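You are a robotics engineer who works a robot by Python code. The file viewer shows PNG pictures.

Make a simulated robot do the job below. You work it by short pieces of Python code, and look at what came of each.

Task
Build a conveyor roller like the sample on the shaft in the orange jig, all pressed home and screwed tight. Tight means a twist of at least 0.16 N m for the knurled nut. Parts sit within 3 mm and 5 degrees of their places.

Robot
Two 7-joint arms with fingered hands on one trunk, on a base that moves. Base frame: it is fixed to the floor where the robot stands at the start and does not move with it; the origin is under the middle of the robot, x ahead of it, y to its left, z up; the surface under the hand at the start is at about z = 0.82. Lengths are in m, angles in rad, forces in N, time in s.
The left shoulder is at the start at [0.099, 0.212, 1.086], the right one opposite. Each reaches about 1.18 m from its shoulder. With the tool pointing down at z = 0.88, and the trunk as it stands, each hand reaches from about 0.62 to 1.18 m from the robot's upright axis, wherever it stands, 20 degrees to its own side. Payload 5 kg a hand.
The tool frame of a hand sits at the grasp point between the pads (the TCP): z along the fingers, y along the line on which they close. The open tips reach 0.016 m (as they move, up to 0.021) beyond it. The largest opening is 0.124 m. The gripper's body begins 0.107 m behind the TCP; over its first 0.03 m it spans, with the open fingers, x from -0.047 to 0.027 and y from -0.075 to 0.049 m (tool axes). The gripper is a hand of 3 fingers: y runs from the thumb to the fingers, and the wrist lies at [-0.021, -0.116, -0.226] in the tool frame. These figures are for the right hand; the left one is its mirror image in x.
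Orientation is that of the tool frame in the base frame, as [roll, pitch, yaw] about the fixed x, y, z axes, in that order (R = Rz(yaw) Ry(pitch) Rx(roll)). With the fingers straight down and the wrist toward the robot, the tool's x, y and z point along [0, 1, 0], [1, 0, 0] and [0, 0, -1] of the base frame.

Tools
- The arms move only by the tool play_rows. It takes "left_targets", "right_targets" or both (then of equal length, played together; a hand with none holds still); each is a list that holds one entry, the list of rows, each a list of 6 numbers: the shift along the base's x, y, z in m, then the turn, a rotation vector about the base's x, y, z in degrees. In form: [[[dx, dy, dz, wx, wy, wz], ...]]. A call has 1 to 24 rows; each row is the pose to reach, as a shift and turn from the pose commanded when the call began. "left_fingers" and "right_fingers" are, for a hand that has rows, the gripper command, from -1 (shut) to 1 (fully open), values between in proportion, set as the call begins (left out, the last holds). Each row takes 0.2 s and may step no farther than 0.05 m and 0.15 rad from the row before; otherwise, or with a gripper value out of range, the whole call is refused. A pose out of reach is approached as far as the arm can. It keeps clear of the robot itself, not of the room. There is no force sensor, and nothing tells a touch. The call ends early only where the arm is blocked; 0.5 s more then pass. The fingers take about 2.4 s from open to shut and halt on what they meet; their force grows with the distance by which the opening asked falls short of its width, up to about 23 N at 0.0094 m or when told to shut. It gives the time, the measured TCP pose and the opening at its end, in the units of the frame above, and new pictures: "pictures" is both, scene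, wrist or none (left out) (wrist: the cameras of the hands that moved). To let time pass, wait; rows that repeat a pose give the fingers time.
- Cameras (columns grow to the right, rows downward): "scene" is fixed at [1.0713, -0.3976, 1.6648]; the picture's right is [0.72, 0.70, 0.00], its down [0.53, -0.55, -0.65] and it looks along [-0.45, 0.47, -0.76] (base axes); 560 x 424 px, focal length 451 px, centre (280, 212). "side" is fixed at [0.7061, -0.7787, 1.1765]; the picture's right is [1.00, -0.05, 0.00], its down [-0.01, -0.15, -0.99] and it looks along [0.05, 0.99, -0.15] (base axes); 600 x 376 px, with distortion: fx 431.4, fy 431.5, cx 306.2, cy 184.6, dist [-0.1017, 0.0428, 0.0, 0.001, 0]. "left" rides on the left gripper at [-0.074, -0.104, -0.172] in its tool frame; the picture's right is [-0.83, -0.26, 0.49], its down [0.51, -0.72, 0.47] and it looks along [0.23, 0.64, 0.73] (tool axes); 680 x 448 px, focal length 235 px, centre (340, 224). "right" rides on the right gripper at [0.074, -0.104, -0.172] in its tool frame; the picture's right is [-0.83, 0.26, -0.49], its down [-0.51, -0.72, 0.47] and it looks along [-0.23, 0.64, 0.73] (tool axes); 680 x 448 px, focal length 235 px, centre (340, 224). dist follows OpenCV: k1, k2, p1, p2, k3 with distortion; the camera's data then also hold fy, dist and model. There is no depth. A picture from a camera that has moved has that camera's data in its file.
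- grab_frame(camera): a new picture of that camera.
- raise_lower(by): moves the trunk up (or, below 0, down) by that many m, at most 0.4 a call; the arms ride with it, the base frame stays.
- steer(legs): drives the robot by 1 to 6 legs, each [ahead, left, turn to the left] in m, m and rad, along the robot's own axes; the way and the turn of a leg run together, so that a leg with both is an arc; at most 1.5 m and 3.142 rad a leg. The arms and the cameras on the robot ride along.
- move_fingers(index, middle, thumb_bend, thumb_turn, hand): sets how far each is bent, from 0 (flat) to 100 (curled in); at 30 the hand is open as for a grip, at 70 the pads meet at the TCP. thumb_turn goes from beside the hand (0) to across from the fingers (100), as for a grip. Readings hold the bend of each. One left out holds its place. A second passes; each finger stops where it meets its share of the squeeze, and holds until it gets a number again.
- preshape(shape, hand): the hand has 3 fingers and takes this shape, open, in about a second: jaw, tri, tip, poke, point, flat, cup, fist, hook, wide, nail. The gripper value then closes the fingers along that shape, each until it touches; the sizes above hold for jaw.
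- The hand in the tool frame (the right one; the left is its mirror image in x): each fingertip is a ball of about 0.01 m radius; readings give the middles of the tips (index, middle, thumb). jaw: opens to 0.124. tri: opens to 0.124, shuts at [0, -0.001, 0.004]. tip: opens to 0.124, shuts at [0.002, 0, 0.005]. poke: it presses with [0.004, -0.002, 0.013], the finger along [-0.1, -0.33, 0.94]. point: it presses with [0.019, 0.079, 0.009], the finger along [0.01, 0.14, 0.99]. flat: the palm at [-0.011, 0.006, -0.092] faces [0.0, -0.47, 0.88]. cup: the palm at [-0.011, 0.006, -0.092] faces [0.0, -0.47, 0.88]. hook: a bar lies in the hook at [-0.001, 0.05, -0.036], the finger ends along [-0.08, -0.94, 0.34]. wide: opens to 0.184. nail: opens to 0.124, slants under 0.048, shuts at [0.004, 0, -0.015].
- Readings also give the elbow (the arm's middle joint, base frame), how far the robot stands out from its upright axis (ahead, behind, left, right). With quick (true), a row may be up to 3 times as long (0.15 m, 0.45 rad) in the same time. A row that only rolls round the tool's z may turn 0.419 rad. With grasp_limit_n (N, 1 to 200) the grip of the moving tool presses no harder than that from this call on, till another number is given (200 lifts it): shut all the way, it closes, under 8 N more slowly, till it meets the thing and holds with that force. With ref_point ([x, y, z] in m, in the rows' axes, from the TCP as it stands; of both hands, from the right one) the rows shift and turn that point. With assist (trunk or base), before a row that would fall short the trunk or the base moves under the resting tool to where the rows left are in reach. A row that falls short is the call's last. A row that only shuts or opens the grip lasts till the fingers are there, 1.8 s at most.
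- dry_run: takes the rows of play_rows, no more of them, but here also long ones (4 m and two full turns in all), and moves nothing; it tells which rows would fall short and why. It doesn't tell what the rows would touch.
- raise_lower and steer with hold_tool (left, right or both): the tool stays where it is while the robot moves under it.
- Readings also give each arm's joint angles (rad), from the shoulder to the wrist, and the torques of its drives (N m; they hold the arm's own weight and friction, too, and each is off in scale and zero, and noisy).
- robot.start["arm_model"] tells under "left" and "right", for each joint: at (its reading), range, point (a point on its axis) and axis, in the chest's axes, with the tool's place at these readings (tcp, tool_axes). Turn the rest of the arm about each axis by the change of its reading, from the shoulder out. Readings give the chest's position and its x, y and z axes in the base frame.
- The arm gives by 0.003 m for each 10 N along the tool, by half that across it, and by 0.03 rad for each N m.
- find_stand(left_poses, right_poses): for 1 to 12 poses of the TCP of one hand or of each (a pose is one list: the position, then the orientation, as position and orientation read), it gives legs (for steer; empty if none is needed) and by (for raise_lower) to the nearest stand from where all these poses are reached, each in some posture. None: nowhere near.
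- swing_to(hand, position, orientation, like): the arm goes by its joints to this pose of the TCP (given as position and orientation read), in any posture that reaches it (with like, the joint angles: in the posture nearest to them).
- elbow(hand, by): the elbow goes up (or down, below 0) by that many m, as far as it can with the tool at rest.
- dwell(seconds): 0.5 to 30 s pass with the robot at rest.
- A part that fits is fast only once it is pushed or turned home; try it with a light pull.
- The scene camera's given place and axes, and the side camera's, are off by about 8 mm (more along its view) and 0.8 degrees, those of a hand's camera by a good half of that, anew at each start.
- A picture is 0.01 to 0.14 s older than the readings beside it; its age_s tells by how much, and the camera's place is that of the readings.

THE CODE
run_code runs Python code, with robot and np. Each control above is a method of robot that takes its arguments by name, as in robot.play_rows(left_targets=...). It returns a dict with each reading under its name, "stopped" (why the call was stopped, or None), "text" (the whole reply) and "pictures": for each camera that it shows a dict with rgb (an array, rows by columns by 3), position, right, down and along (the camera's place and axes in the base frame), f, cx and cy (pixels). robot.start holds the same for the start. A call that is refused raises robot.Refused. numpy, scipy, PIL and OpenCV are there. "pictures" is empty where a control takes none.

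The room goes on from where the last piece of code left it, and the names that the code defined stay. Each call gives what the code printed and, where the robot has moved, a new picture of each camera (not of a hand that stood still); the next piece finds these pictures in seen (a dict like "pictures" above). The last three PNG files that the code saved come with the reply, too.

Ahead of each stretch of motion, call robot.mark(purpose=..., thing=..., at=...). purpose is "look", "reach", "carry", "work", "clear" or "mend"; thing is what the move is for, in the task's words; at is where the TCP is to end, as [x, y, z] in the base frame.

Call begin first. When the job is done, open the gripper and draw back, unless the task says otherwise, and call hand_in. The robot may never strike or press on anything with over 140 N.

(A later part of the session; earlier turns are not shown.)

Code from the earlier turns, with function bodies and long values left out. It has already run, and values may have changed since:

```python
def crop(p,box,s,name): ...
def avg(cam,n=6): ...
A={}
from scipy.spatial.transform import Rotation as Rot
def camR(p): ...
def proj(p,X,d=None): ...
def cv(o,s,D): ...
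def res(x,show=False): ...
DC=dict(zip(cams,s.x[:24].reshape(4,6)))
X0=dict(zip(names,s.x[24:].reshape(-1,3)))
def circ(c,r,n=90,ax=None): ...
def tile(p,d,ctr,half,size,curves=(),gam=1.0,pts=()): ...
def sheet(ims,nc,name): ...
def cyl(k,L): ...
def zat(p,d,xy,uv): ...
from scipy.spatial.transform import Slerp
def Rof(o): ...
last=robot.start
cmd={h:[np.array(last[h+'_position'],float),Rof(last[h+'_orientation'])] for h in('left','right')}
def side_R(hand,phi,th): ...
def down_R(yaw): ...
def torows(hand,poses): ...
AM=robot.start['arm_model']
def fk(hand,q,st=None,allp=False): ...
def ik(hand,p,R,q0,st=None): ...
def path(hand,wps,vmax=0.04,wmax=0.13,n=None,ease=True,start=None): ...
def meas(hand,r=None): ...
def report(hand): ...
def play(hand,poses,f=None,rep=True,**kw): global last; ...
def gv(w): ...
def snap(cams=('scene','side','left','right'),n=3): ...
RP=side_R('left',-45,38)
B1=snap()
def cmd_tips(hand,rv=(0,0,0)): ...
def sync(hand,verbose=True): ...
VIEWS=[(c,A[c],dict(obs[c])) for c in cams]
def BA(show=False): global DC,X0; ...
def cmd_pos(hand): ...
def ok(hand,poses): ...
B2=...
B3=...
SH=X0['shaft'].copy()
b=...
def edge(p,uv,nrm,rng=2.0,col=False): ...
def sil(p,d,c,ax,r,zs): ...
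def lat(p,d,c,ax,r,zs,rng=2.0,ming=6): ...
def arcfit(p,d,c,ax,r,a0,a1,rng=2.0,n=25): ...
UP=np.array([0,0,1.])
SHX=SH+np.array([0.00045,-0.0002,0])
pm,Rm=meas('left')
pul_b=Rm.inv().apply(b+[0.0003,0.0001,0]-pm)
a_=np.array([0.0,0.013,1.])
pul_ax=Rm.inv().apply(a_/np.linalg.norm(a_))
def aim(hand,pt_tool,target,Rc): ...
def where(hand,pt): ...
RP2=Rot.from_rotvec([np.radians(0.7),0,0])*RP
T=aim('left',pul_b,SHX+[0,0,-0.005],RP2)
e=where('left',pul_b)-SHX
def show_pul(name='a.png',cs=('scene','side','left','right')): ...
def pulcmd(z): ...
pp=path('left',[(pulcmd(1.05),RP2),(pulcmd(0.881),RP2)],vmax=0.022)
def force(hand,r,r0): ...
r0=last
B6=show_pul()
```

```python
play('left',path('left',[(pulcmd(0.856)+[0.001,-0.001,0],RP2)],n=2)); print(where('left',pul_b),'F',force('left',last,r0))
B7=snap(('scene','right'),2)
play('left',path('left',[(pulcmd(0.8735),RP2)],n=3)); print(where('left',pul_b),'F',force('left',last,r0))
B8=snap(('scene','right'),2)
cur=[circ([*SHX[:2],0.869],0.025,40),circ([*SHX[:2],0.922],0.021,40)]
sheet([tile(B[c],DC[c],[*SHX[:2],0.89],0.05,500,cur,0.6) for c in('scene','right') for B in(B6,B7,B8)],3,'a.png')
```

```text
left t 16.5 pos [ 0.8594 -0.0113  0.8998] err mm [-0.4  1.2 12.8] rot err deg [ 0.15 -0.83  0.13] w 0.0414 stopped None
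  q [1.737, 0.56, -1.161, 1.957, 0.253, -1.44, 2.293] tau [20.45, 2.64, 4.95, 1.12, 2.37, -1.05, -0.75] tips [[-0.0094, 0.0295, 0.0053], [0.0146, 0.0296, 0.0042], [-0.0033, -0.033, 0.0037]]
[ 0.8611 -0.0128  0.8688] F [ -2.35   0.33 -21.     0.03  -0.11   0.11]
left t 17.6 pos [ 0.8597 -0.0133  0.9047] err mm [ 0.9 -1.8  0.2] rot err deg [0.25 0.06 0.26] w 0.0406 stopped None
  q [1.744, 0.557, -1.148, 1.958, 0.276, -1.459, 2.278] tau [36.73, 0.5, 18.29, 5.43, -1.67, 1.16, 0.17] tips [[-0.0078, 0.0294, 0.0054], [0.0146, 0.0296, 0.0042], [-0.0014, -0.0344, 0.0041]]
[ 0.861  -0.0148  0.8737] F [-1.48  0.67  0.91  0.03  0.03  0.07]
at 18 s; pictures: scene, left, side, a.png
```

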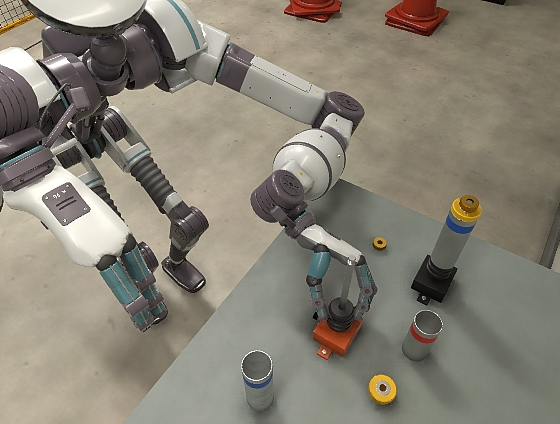

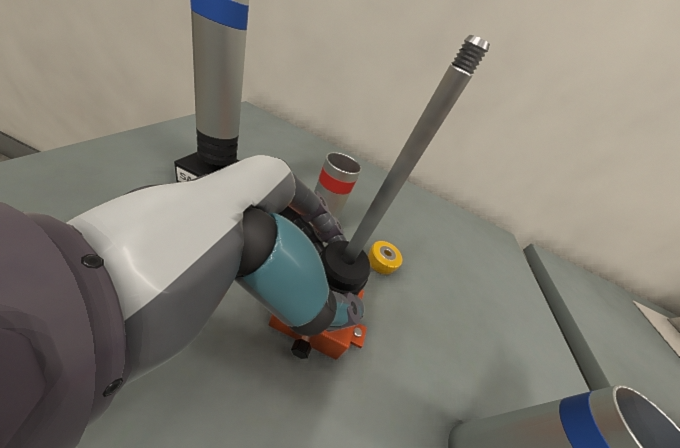

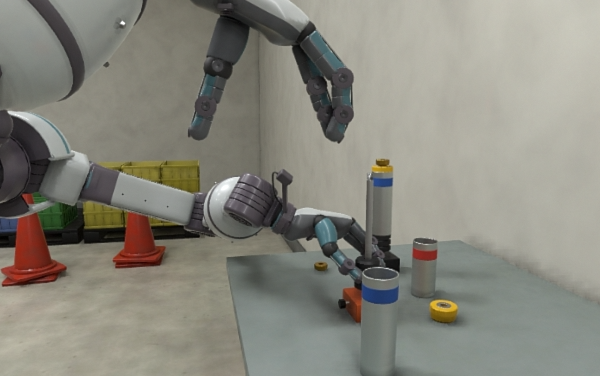

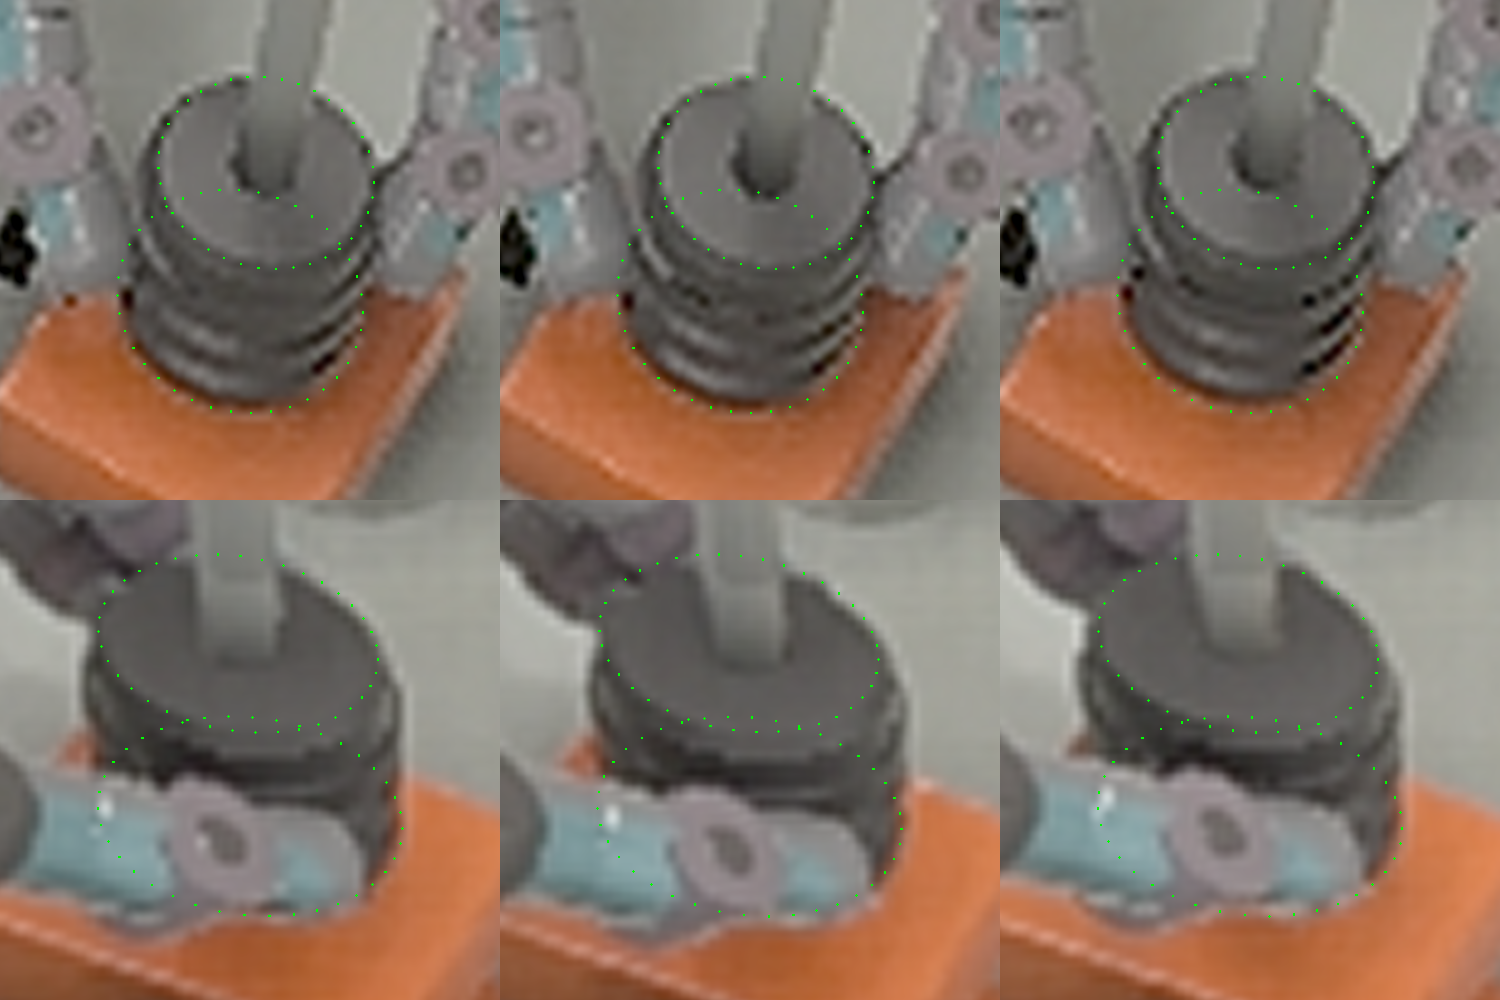

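```python
S=X0['samp']
ims=[tile(B['left'],DC['left'],[*SHX[:2],0.865],0.022,450,[circ([*SHX[:2],0.869],0.009,30),circ([*SHX[:2],0.853],0.006,20)],0.8) for B in(B1,B2,B3)]
ims.append(tile(A['scene'],DC['scene'],[*SHX[:2],0.865],0.022,450,[circ([*SHX[:2],0.869],0.009,30)],0.8))
cur=[circ([*S[:2],0.869],0.025,40),circ([*S[:2],0.909],0.025,40)]
ims+=[tile(B['left'],DC['left'],[*S[:2],0.89],0.05,450,cur,0.5) for B in(B2,B3)]+[tile(A[c],DC[c],[*S[:2],0.89],0.05,450,cur,0.5) for c in('side','right')]
sheet(ims,4,'a.png')
```

```text
at 18 s; pictures: a.png
```

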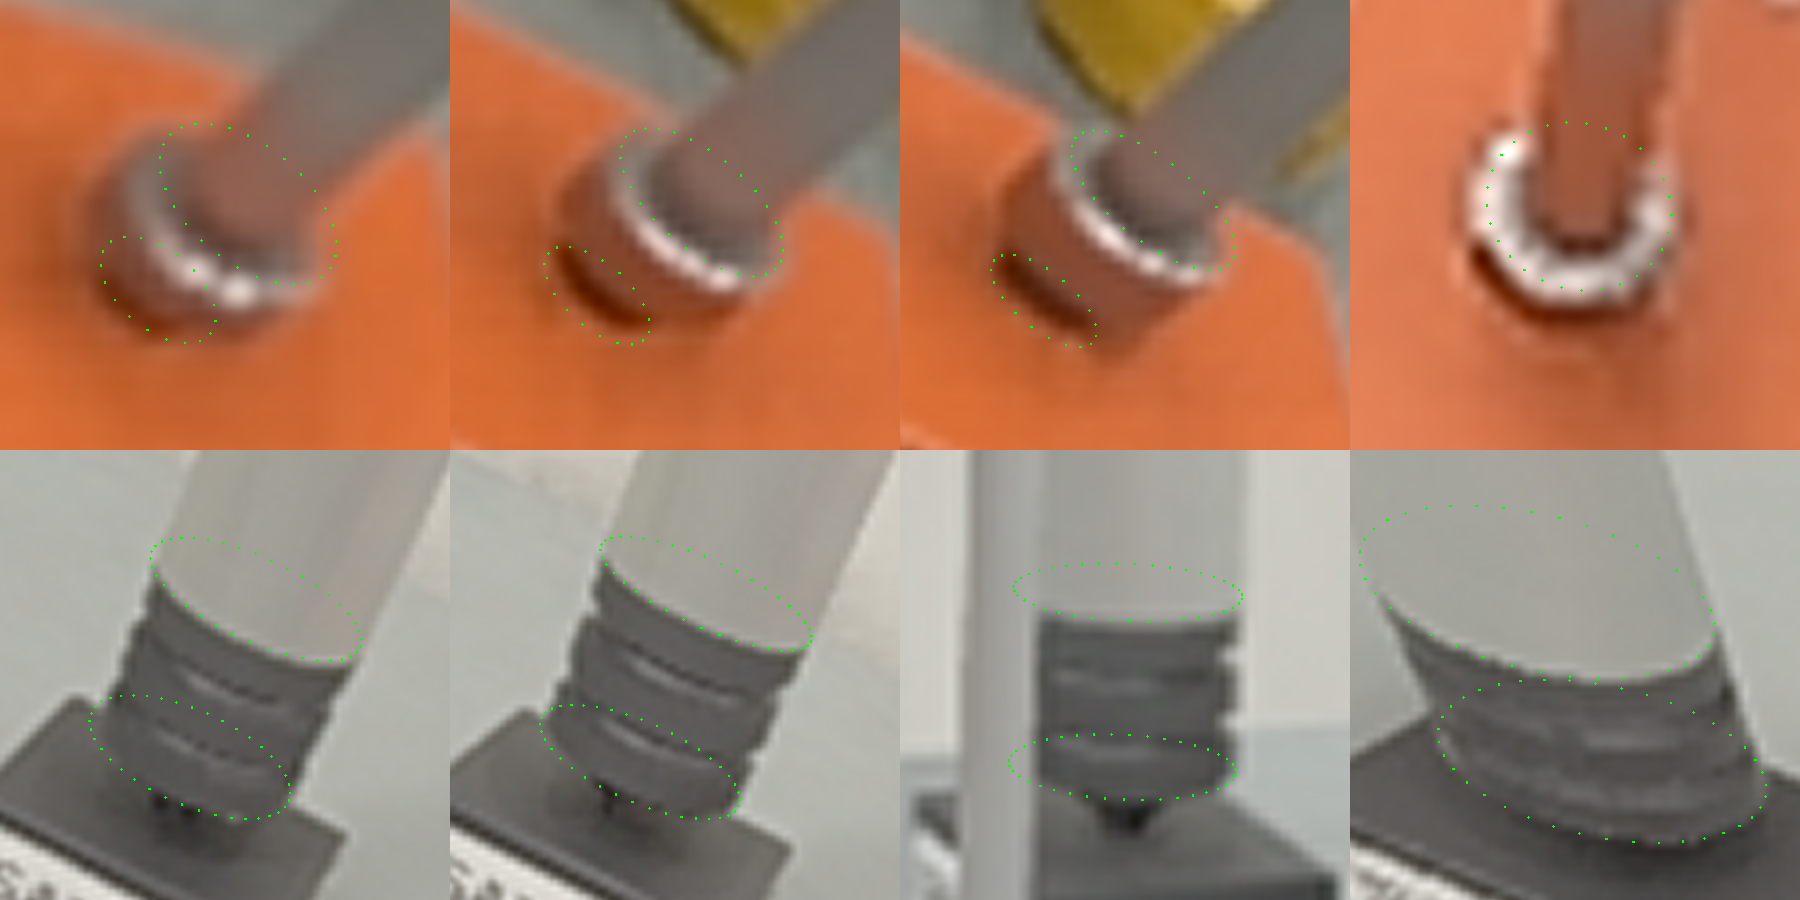

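```python
def ikm(hand,p,R,q0,st=None,tries=1):
    rg=np.array(AM[hand]['range']); best=None
    for t in range(tries):
        qq=q0 if t==0 else np.clip(q0+np.random.randn(7)*0.5,rg[:,0],rg[:,1])
        q,e=ik(hand,p,R,qq,st)
        if best is None or e<best[1]: best=(q,e)
        if e<0.02: break
    return best
qr=np.array(last['right_joint angles'])
for yaw in(0,20,40,60):
    print('yaw',yaw); q=qr
    for p in([0.838,-0.212,0.945],[0.838,-0.2,1.22],[0.86,-0.013,1.225],[0.86,-0.013,1.035],[0.995,-0.05,0.842],[0.86,-0.013,1.12]):
        q,e=ikm('right',np.array(p),down_R(yaw),q); print('  ',p,q.round(2),round(e,2),fk('right',q,allp=True)[2][3].round(2))
import copy
for dz,dp,dx in[(0,0,0),(0.15,-10,-0.02),(0.28,-25,-0.05)]:
    st=dict(last); st['chest position']=list(np.array(last['chest position'])+[dx,0,dz]); st['chest axes']=(Rot.from_euler('y',dp,degrees=True).as_matrix()@np.array(last['chest axes']).T).T
    out=[]
    for sg in(1,-1):
        q=np.array(robot.start['left_joint angles'])
        for yaw in np.arange(-20,sg*250,sg*10):
            q,e=ik('left',np.array([0.86,-0.013,1.085]),down_R(yaw),q,st)
            if e>0.05: break
            ql=q
        out.append((yaw,ql.round(2)))
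    print(dz,out)
```

```text
yaw 0
   [0.838, -0.212, 0.945] [ 1.83  0.76 -0.87  1.8  -2.25  1.6  -2.37] 0.0 [ 0.45 -0.52  0.97]
   [0.838, -0.2, 1.22] [ 2.26  0.58 -0.82  1.51 -2.11  1.89 -2.49] 0.0 [ 0.51 -0.45  1.13]
   [0.86, -0.013, 1.225] [ 2.33  0.29 -0.91  1.35 -2.2   1.88 -2.35] 0.0 [ 0.56 -0.32  1.17]
   [0.86, -0.013, 1.035] [ 2.06  0.39 -0.98  1.6  -2.29  1.76 -2.22] 0.0 [ 0.55 -0.37  1.04]
   [0.995, -0.05, 0.842] [ 1.91  0.35 -1.08  1.23 -2.41  1.35 -2.39] 0.0 [ 0.54 -0.34  0.97]
   [0.86, -0.013, 1.12] [ 2.18  0.36 -0.96  1.51 -2.23  1.82 -2.26] 0.0 [ 0.56 -0.35  1.1 ]
yaw 20
   [0.838, -0.212, 0.945] [ 1.8   0.78 -0.81  1.75 -2.07  1.47 -2.75] 0.0 [ 0.44 -0.53  0.97]
   [0.838, -0.2, 1.22] [ 2.24  0.6  -0.77  1.46 -1.94  1.79 -2.81] 0.0 [ 0.51 -0.46  1.13]
   [0.86, -0.013, 1.225] [ 2.31  0.32 -0.87  1.34 -2.04  1.76 -2.65] 0.0 [ 0.56 -0.34  1.16]
   [0.86, -0.013, 1.035] [ 2.03  0.43 -0.94  1.59 -2.14  1.61 -2.56] 0.0 [ 0.54 -0.38  1.03]
   [0.995, -0.05, 0.842] [ 1.89  0.37 -1.01  1.19 -2.23  1.24 -2.81] 0.0 [ 0.54 -0.35  0.96]
   [0.86, -0.013, 1.12] [ 2.16  0.39 -0.92  1.5  -2.08  1.67 -2.58] 0.0 [ 0.55 -0.37  1.09]
yaw 40
   [0.838, -0.212, 0.945] [ 2.35  0.93 -1.6   1.7  -1.57  1.01 -3.  ] 1.64 [ 0.41 -0.57  1.13]
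   [0.838, -0.2, 1.22] [ 2.41  0.73 -1.09  1.44 -1.57  1.54 -3.  ] 2.86 [ 0.47 -0.51  1.18]
   [0.86, -0.013, 1.225] [ 2.45  0.42 -1.15  1.26 -1.62  1.5  -2.96] 0.0 [ 0.53 -0.38  1.21]
   [0.86, -0.013, 1.035] [ 2.22  0.54 -1.22  1.52 -1.75  1.31 -2.87] 0.0 [ 0.53 -0.43  1.11]
   [0.995, -0.05, 0.842] [ 2.28  0.46 -1.76  1.2  -1.57  0.79 -3.  ] 2.68 [ 0.54 -0.39  1.11]
   [0.86, -0.013, 1.12] [ 2.6   0.54 -1.63  1.43 -1.39  1.13 -2.91] 0.0 [ 0.49 -0.43  1.25]
yaw 60
   [0.838, -0.212, 0.945] [ 2.61  0.91 -1.96  1.82 -1.57  0.78 -3.  ] 10.29 [ 0.4  -0.57  1.2 ]
   [0.838, -0.2, 1.22] [ 2.29  0.7  -0.9   1.53 -1.57  1.61 -3.  ] 11.53 [ 0.48 -0.5   1.14]
   [0.86, -0.013, 1.225] [ 2.4   0.46 -1.09  1.39 -1.57  1.47 -3.  ] 7.57 [ 0.53 -0.4   1.19]
   [0.86, -0.013, 1.035] [ 2.35  0.59 -1.43  1.58 -1.57  1.13 -3.  ] 5.99 [ 0.51 -0.45  1.15]
   [0.995, -0.05, 0.842] [ 2.43  0.48 -2.02  1.38 -1.57  0.56 -3.  ] 10.5 [ 0.53 -0.4   1.17]
   [0.86, -0.013, 1.12] [ 2.35  0.54 -1.25  1.51 -1.57  1.3  -3.  ] 6.58 [ 0.52 -0.43  1.16]
0 [(np.int64(120), array([ 2.78, -0.17, -2.42,  0.76,  2.24, -2.01,  2.46])), (np.int64(-150), array([ 2.44,  0.06, -1.52,  0.51,  2.29, -2.01, -1.75]))]
0.15 [(np.int64(140), array([ 2.35, -0.21, -2.47,  0.58,  2.34, -2.01,  2.77])), (np.int64(-160), array([ 2.08,  0.01, -1.45,  0.45,  2.06, -2.01, -2.02]))]
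0.28 [(np.int64(130), array([ 1.77, -0.18, -1.91,  0.43,  1.59, -2.01,  2.64])), (np.int64(-140), array([ 1.6 ,  0.02, -1.1 ,  0.44,  1.7 , -1.8 , -1.81]))]
at 18 s; pictures: none, as the robot has not moved
```

```python
def camat(hand,p,R):
    c=A[hand]; p0,R0=np.array(robot.start[hand+'_position']),Rof(robot.start[hand+'_orientation']); dR=R*R0.inv()
    q=dict(c); q['position']=p+dR.apply(c['position']-p0)
    for k in('right','down','along'): q[k]=dR.apply(c[k])
    return q
PK=np.array([0.745,0.255,0.985]); RK=down_R(-15)
ck=camat('left',PK,RK); print(ck['position'],proj(ck,[[0.86,-0.013,1.12],[0.86,-0.013,1.08],[0.86,-0.013,0.91],X0['nut']]))
seat=pulcmd(0.866)
mid=seat+np.array([-0.055,0.055,0.025])
ret=path('left',[(mid,RP2),([0.765,0.14,0.965],Slerp([0,1],Rot.concatenate([RP2,RK]))(0.4)),(PK,RK)],start=(seat,RP2))
print(len(ret))
if ok('left',[(seat,RP2)]+ret):
    play('left',path('left',[(seat,RP2)],n=2)); print(where('left',pul_b),force('left',last,r0))
    robot.mark(purpose='clear',thing='black pulley end',at=list(map(float,PK)))
    play('left',[(seat,RP2)],f=gv(0.078))
    play('left',ret)
```

```text
[0.6247 0.2105 1.157 ] [[ 436.5933 -135.344 ]
 [ 445.4108  -61.9324]
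 [ 465.336   103.9571]
 [ 385.2575  269.7136]]
15
left t 18.3 pos [ 0.8595 -0.0102  0.899 ] err mm [0.7 1.3 2. ] rot err deg [ 0.24 -0.25  0.19] w 0.0408 stopped None
  q [1.745, 0.56, -1.161, 1.958, 0.269, -1.45, 2.29] tau [31.83, 1.3, 14.01, 4.21, -0.48, 0.51, -0.05] tips [[-0.009, 0.0291, 0.0051], [0.0146, 0.0296, 0.0042], [-0.0018, -0.0342, 0.0038]]
[ 0.8609 -0.0117  0.868 ] [-1.71  0.49 -5.87 -0.01 -0.07  0.11]
left t 19.8 pos [ 0.8594 -0.0113  0.8968] err mm [ 0.6  0.2 -0.2] rot err deg [ 0.22 -0.07  0.24] w 0.0782 stopped None
  q [1.742, 0.562, -1.162, 1.957, 0.267, -1.449, 2.29] tau [36.39, 1.2, 17.46, 4.77, -1.61, 1.05, 0.19] tips [[-0.0091, 0.0483, 0.0048], [0.0158, 0.049, 0.0047], [0.001, -0.0498, 0.0041]]
left t 23.3 pos [0.7447 0.2544 0.9853] err mm [-0.3 -0.6  0.3] rot err deg [ 0.14 -0.13 -0.06] w 0.0783 stopped None
  q [2.065, 1.07, -1.129, 1.991, 1.258, -1.368, 0.63] tau [29.8, 0.88, 18.34, -0.56, -0.66, 1.41, 0.33] tips [[-0.0091, 0.0483, 0.0048], [0.0158, 0.049, 0.0047], [0.001, -0.0498, 0.0041]]
at 23 s; pictures: scene, left, side
```

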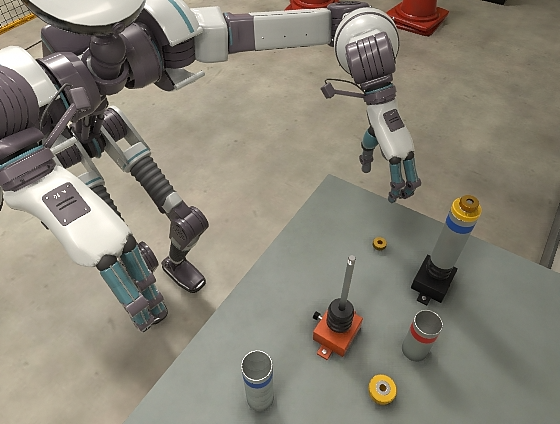

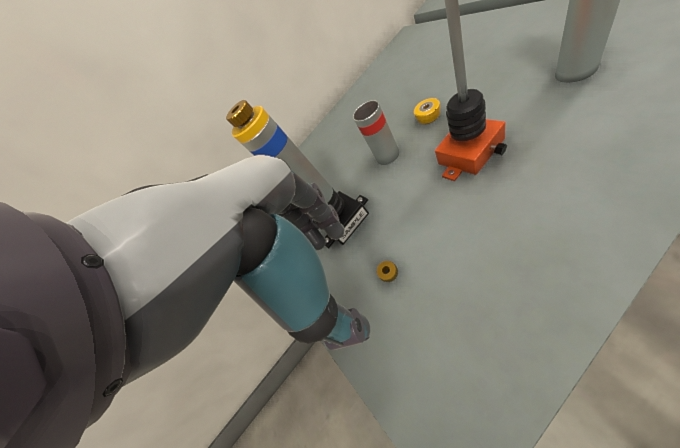

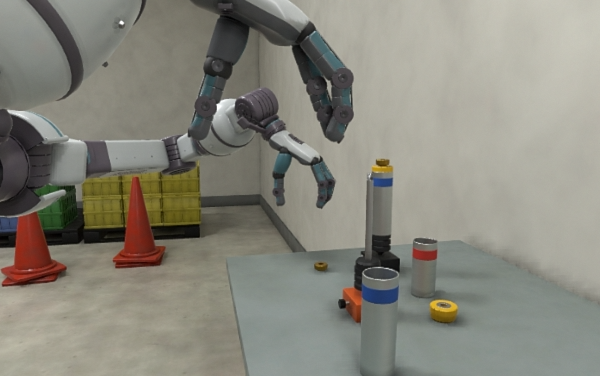

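```python
C1=snap(('left','scene','side'))
RT=down_R(10); TB=X0['blue'].copy()
offT=RT.apply([-0.002,0,0])
GT=np.array([TB[0]-offT[0],TB[1]-offT[1],TB[2]-0.02])
pp=path('right',[(GT+[-0.025,-0.016,0.105],RT),(GT+[0,0,0.045],RT)])
if ok('right',pp):
    robot.mark(purpose='reach',thing='tube with the blue band',at=list(map(float,GT)))
    play('right',pp,f=gv(0.078))
    C2=snap(('scene','side','right'))
    crop(C2['right'],(0,0,400,340),4,'a.png')
    crop(C1['left'],(200,0,620,300),4,'b.png')
```

```text
right t 25.5 pos [ 0.8393 -0.2101  0.9929] err mm [ 1.6 -0.   0.4] rot err deg [0.1  0.11 0.04] w 0.0775 stopped None
  q [1.962, 0.798, -0.951, 1.754, -2.065, 1.52, -2.522] tau [38.31, 3.22, 16.02, 2.6, -0.98, -1.52, -0.3] tips [[0.008, 0.0482, 0.0044], [-0.0151, 0.0493, 0.0054], [-0.0002, -0.0488, 0.0039]]
at 25 s; pictures: scene, right, side, a.png, b.png
```

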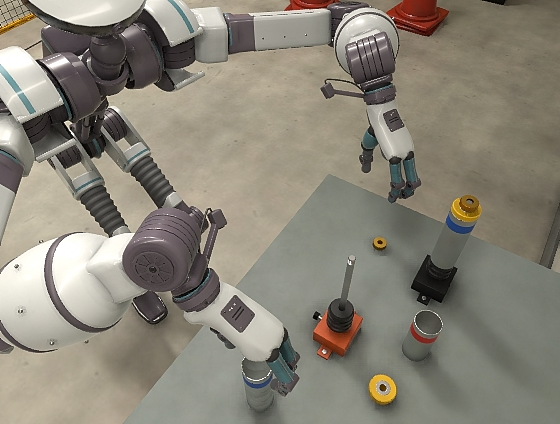

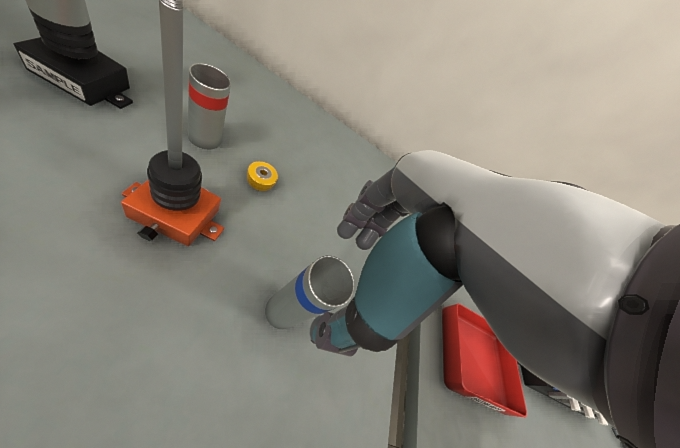

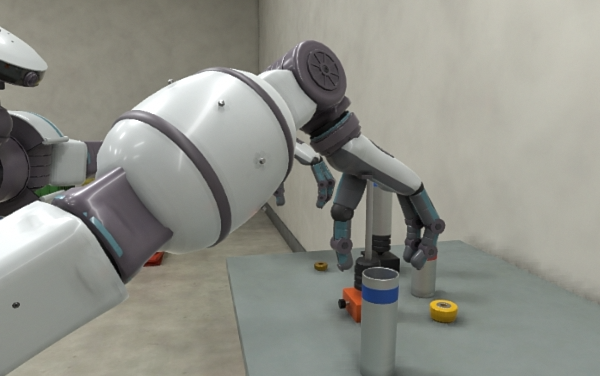

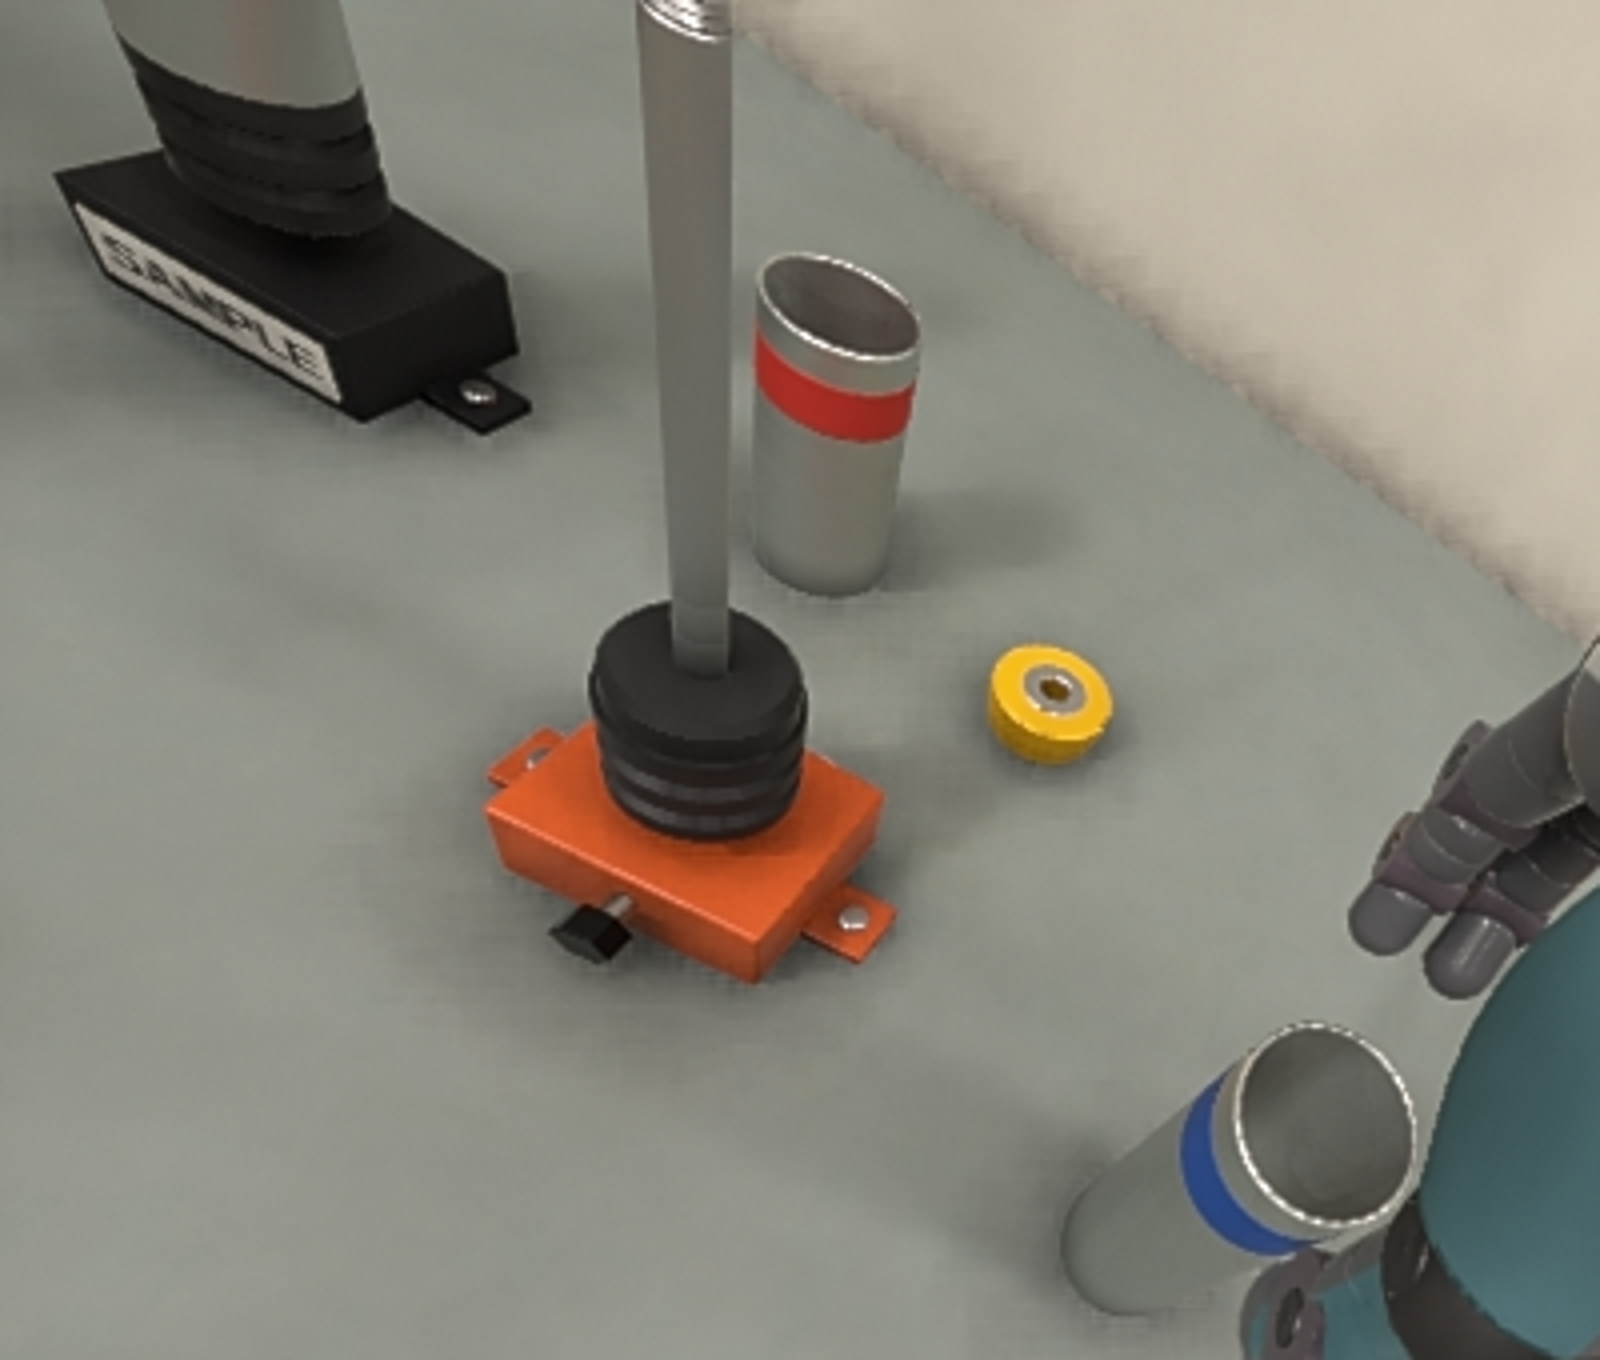

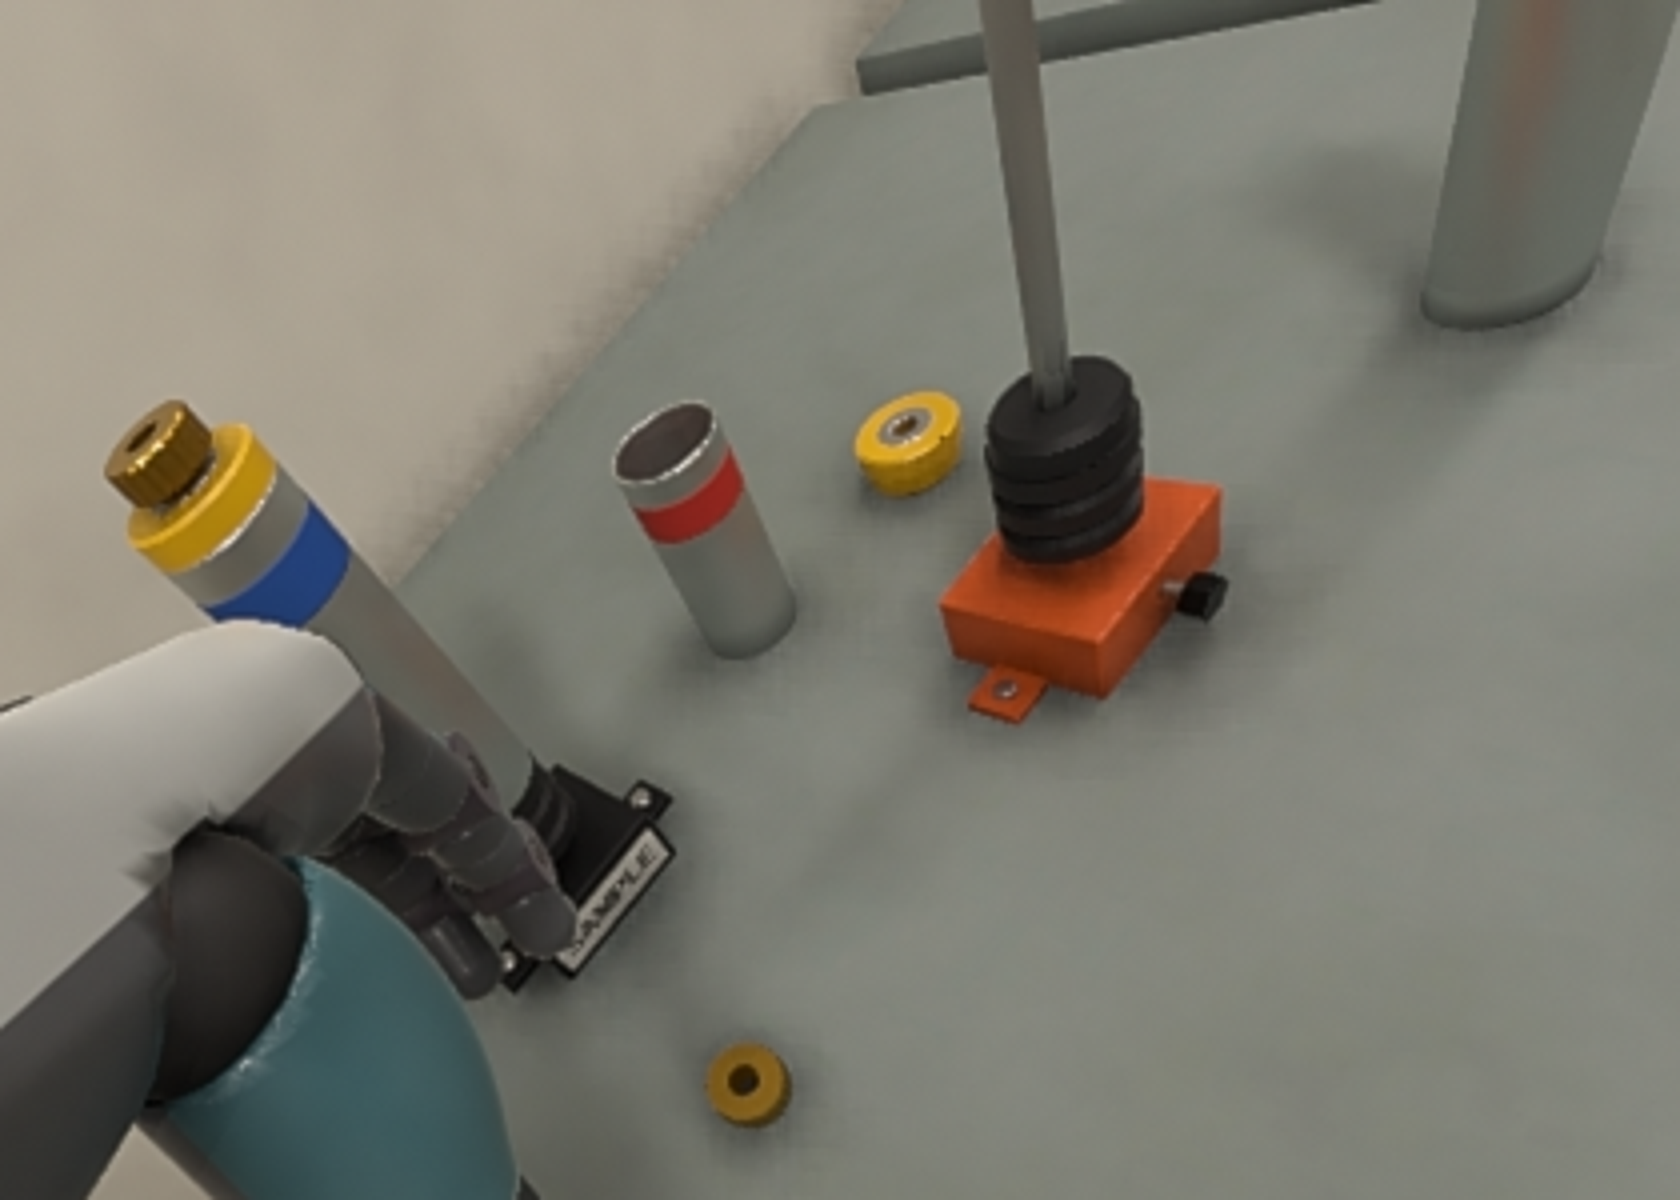

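```python
VIEWS.append(('right',C2['right'],cv((0,0),4,dict(cap=(1054,689),blue=(1325,1124),red=(840,306),jC=(884,793),jD=(756,941),jA=(486,808),bN=(852,918),sN=(478,393)))))
VIEWS.append(('left',C1['left'],cv((200,0),4,dict(cap=(904,427),red=(665,442),samp=(143,436),nut=(743,1079),jB=(941,604),jA=(1100,641),jD=(1222,486),bF=(1007,688),sN=(641,797)))))
BA(True)
TB=X0['blue'].copy(); SH=X0['shaft'].copy()
print(lat(C2['side'],DC['side'],TB,UP,0.025,np.linspace(-0.032,-0.018,5)))
print(lat(C2['right'],DC['right'],TB,UP,0.025,np.linspace(-0.032,-0.018,5)))
sheet([tile(C2[c],DC[c],TB,0.08,600,cyl('blue',[(TB[2],0.024),(TB[2]-0.148,0.025)]),0.7,pts=meas('right')[1].apply(last['right_fingertips'])+meas('right')[0]) for c in C2],3,'a.png')
```

```text
scene 0 {'blue': (np.float64(-0.8), np.float64(-0.2)), 'jA': (np.float64(-0.9), np.float64(-0.2)), 'jC': (np.float64(0.1), np.float64(1.4)), 'tc': (np.float64(-0.7), np.float64(-0.0))} E [-0. -0. -0.  0.  0.  0.]
side 1 {'blue': (np.float64(-0.8), np.float64(0.1))} E [ 0.  0.  0.  0. -0. -0.]
left 2 {'jA': (np.float64(0.0), np.float64(0.8)), 'jD': (np.float64(0.2), np.float64(-0.6))} E [ 0.     -0.      0.0002 -0.0003 -0.0005 -0.0001]
right 3 {'blue': (np.float64(0.9), np.float64(0.0))} E [ 0.0002  0.     -0.      0.0003  0.0011  0.0002]
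left 4 {'samp': (np.float64(0.0), np.float64(0.7)), 'jA': (np.float64(-0.1), np.float64(-0.5)), 'jD': (np.float64(0.1), np.float64(0.7))} E [ 0.0008 -0.      0.      0.0002  0.0009 -0.0009]
left 5 {'jD': (np.float64(-0.1), np.float64(0.5))} E [-0.0005  0.0001 -0.     -0.     -0.0003  0.0022]
right 6 {} E [-0.0002 -0.      0.0001 -0.0006 -0.0008 -0.0002]
left 7 {'jB': (np.float64(-0.0), np.float64(-0.6)), 'bF': (np.float64(0.2), np.float64(0.6))} E [-0.0001 -0.     -0.0002  0.0003  0.0001 -0.0003]
scene [-0.0009 -0.0119 -0.0043  0.0071  0.0027  0.0058]
side [ 0.0028  0.0018  0.0083  0.0019 -0.0013 -0.0013]
left [-0.0024  0.     -0.0061  0.0041  0.0016 -0.0028]
right [-0.0003  0.0007  0.0039 -0.007   0.0034 -0.0009]
{'bF': (0.849, 0.0389, 0.8261), 'bN': (0.8693, -0.0641, 0.8264), 'blue': (0.838, -0.2122, 0.9671), 'cap': (0.9956, -0.0497, 0.8442), 'jA': (0.82, 0.019, 0.8527), 'jB': (0.8867, 0.0315, 0.8526), 'jC': (0.9011, -0.0452, 0.8529), 'jD': (0.8345, -0.0575, 0.8527), 'nut': (0.7936, 0.227, 0.8339), 'pul': (0.7056, 0.0986, 0.8726), 'red': (0.9939, 0.0656, 0.9326), 'sN': (0.9469, 0.1747, 0.8259), 'samp': (0.9368, 0.2253, 1.0862), 'shaft': (0.8603, -0.0135, 1.0816), 'tc': (0.5512, 0.3335, 0.8169), 'tc2': (1.2386, 0.4659, 0.8169)}
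{'dirn': array([ 0.97, -0.23]), 'shift': np.float64(0.89), 'dr': np.float64(0.06), 'e': (np.float64(-0.83), np.float64(0.95))}
{'dirn': array([-0.44, -0.9 ]), 'shift': np.float64(0.01), 'dr': np.float64(-0.1), 'e': (np.float64(-0.1), np.float64(-0.09))}
at 25 s; pictures: a.png
```

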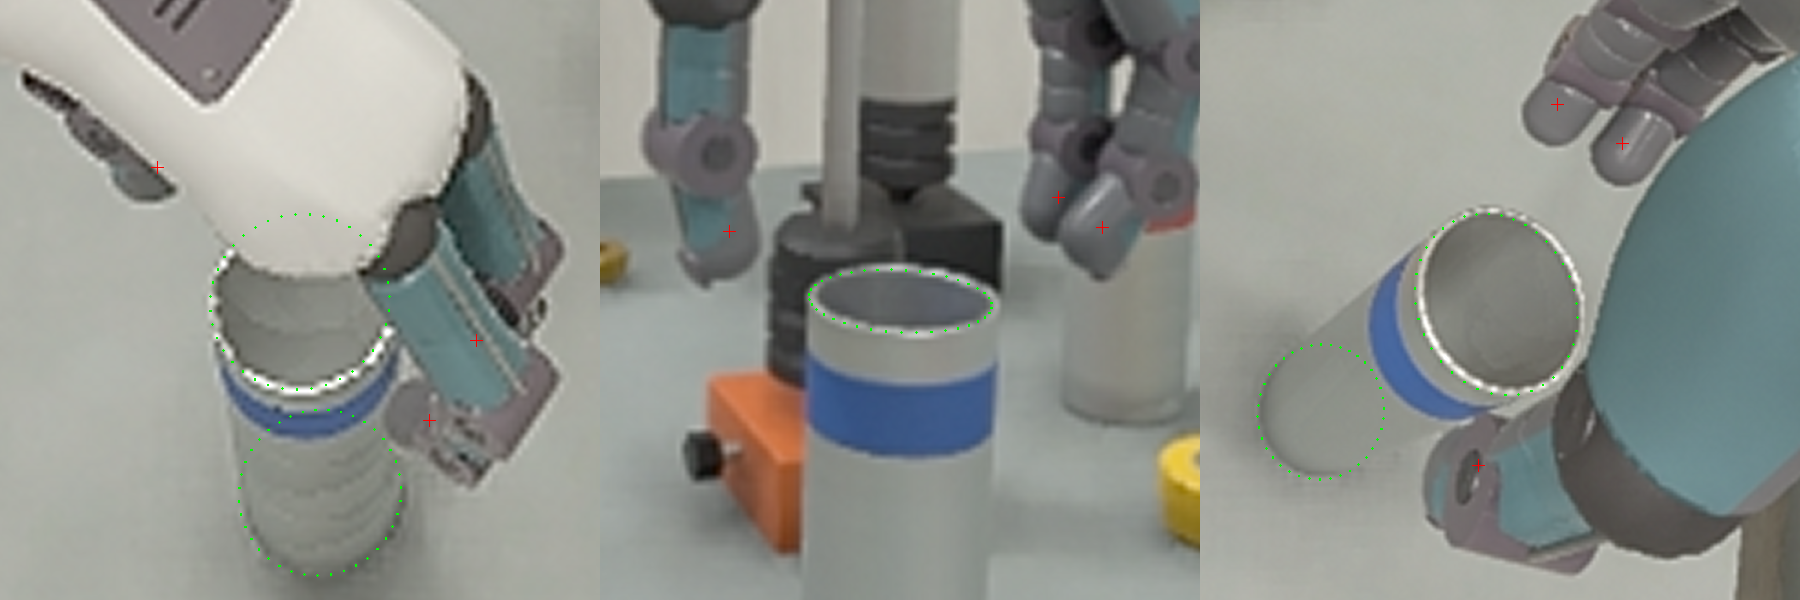

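```python
TB=TB+[0.0006,-0.0002,0]
offT=RT.apply([-0.002,-0.001,0])
GT=np.array([TB[0]-offT[0]-0.0008,TB[1]-offT[1],TB[2]-0.016])
pp=path('right',[(GT,RT)],n=4)
if ok('right',pp):
    play('right',pp,f=gv(0.066))
    play('right',[(GT,RT)],f=-1)
    C3=snap(('scene','side','right'))
    sheet([tile(C3[c],DC[c],TB-[0,0,0.05],0.11,600,[circ(TB,0.024,40),circ(TB-[0,0,0.148],0.025,40)],0.7,pts=meas('right')[1].apply(last['right_fingertips'])+meas('right')[0]) for c in C3],3,'a.png')
    for z in(-0.03,-0.07,-0.12): print(lat(C2['side'],DC['side'],TB,UP,0.025,np.linspace(z-0.01,z+0.01,5)),lat(C3['side'],DC['side'],TB,UP,0.025,np.linspace(z-0.01,z+0.01,5)))
```

```text
right t 26.6 pos [ 0.8392 -0.2099  0.9503] err mm [ 0.7  0.3 -0.8] rot err deg [0.11 0.05 0.04] w 0.0661 stopped None
  q [1.904, 0.815, -0.969, 1.775, -2.101, 1.466, -2.508] tau [39.18, 5.37, 16.62, 1.99, -0.62, -1.5, -0.33] tips [[0.0085, 0.0416, 0.0048], [-0.0152, 0.0423, 0.0045], [-0.0004, -0.0439, 0.0048]]
right t 28.1 pos [ 0.8393 -0.2097  0.9507] err mm [ 0.8  0.5 -0.4] rot err deg [0.11 0.05 0.04] w 0.0418 stopped None
  q [1.904, 0.815, -0.969, 1.775, -2.101, 1.466, -2.51] tau [38.47, 5.24, 16.0, 3.46, -0.72, -1.56, -0.25] tips [[0.0086, 0.0309, 0.0051], [-0.0153, 0.0285, 0.0057], [-0.0005, -0.0339, 0.0039]]
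{'dirn': array([ 0.97, -0.23]), 'shift': np.float64(0.27), 'dr': np.float64(-0.0), 'e': (np.float64(-0.28), np.float64(0.27))} {'dirn': array([ 0.97, -0.23]), 'shift': np.float64(-0.19), 'dr': np.float64(-1.03), 'e': (np.float64(-0.83), np.float64(-1.22))}
{'dirn': array([ 0.97, -0.23]), 'shift': np.float64(0.21), 'dr': np.float64(0.21), 'e': (np.float64(0.0), np.float64(0.41))} {'dirn': array([ 0.97, -0.23]), 'shift': np.float64(-0.56), 'dr': np.float64(0.14), 'e': (np.float64(0.7), np.float64(-0.41))}
{'dirn': array([ 0.97, -0.23]), 'shift': np.float64(0.71), 'dr': np.float64(-0.43), 'e': (np.float64(-1.14), np.float64(0.28))} {'dirn': array([ 0.97, -0.23]), 'shift': np.float64(0.07), 'dr': np.float64(-0.21), 'e': (np.float64(-0.28), np.float64(-0.14))}
at 28 s; pictures: scene, right, side, a.png
```

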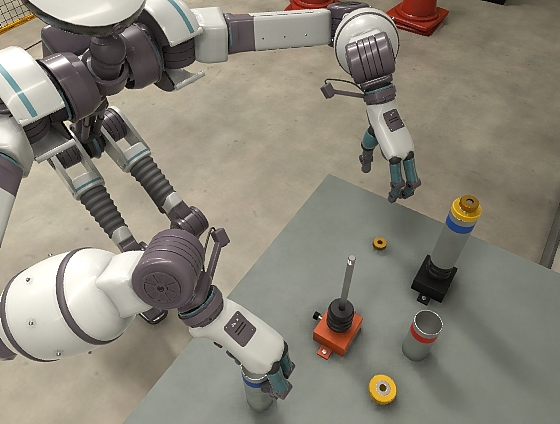

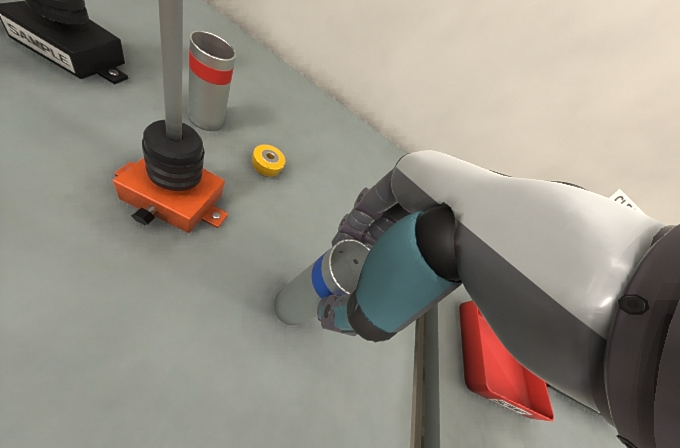

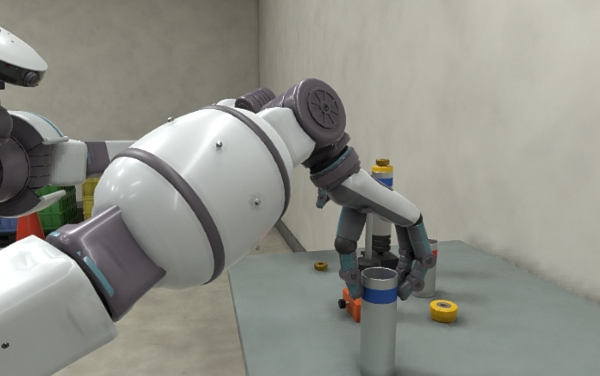

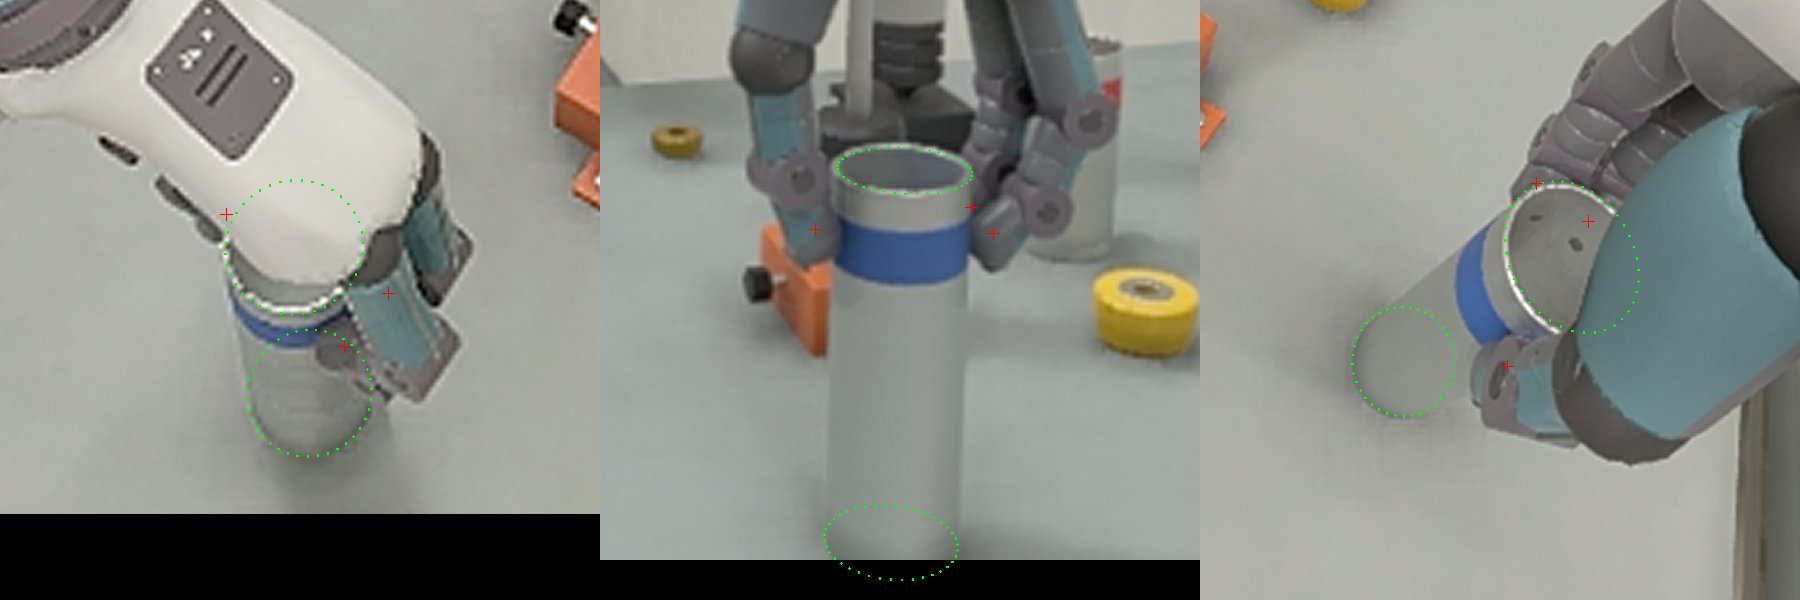

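```python
SHX=np.array([0.8605,-0.0134,1.0817])
pm,Rm=meas('right'); LT=0.148
tub_b=Rm.inv().apply(TB+[-0.0006,0,-LT]-pm); tub_ax=Rm.inv().apply(UP)
def tubcmd(z,R=None): return np.array([SHX[0],SHX[1],z])-(RT if R is None else R).apply(tub_b)
T=tubcmd(1.094)
pp=path('right',[(GT+[0,0.002,0.05],RT),(GT+[0.005,0.045,0.21],RT),([0.851,-0.085,1.238],RT),([0.857,-0.035,1.241],RT),(T,RT)])
for p,R in pp:
    b=p+R.apply(tub_b); print(b, np.linalg.norm(b[:2]-SH[:2]).round(3))
def show_tube(name='a.png',cs=('scene','side','right','left'),zc=0.0,half=0.06):
    B=snap(cs); pm,Rm=meas('right'); b=pm+Rm.apply(tub_b); ax=Rm.apply(tub_ax)
    cur=[circ(b,0.025,40,ax),circ(b+LT*ax,0.025,40,ax)]
    sheet([tile(B[c],DC[c],b+[0,0,zc],half,600,cur,0.7) for c in B],2,name); return B,b,ax
if ok('right',pp):
    robot.mark(purpose='carry',thing='tube with the blue band',at=list(map(float,tubcmd(0.909))))
    play('right',pp)
    C4,b,ax=show_tube(zc=0.06,half=0.12)
```

```text
[ 0.8373 -0.2128  0.8373] 0.201
[ 0.8373 -0.2109  0.8731] 0.199
[ 0.8377 -0.2065  0.9087] 0.194
[ 0.8386 -0.199   0.9437] 0.187
[ 0.8398 -0.189   0.9781] 0.177
[ 0.8414 -0.1763  1.0116] 0.164
[ 0.8431 -0.1603  1.0436] 0.148
[ 0.845  -0.1391  1.0724] 0.127
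[ 0.8474 -0.1127  1.0963] 0.1
[ 0.8508 -0.0792  1.1073] 0.066
[ 0.855  -0.0437  1.1093] 0.031
[ 0.8588 -0.0212  1.1012] 0.008
[ 0.8605 -0.0134  1.094 ] 0.0
right t 31.2 pos [ 0.862  -0.0111  1.2252] err mm [ 0.3 -0.6 -0.4] rot err deg [-0.19 -0.24 -0.02] w 0.0397 stopped None
  q [2.389, 0.353, -1.042, 1.353, -2.005, 1.724, -2.443] tau [45.4, 1.14, 15.3, -1.99, -1.2, -1.82, -0.23] tips [[0.0074, 0.0297, 0.0053], [-0.0156, 0.0276, 0.005], [0.0, -0.0321, 0.0037]]
at 31 s; pictures: scene, right, side, a.png
```

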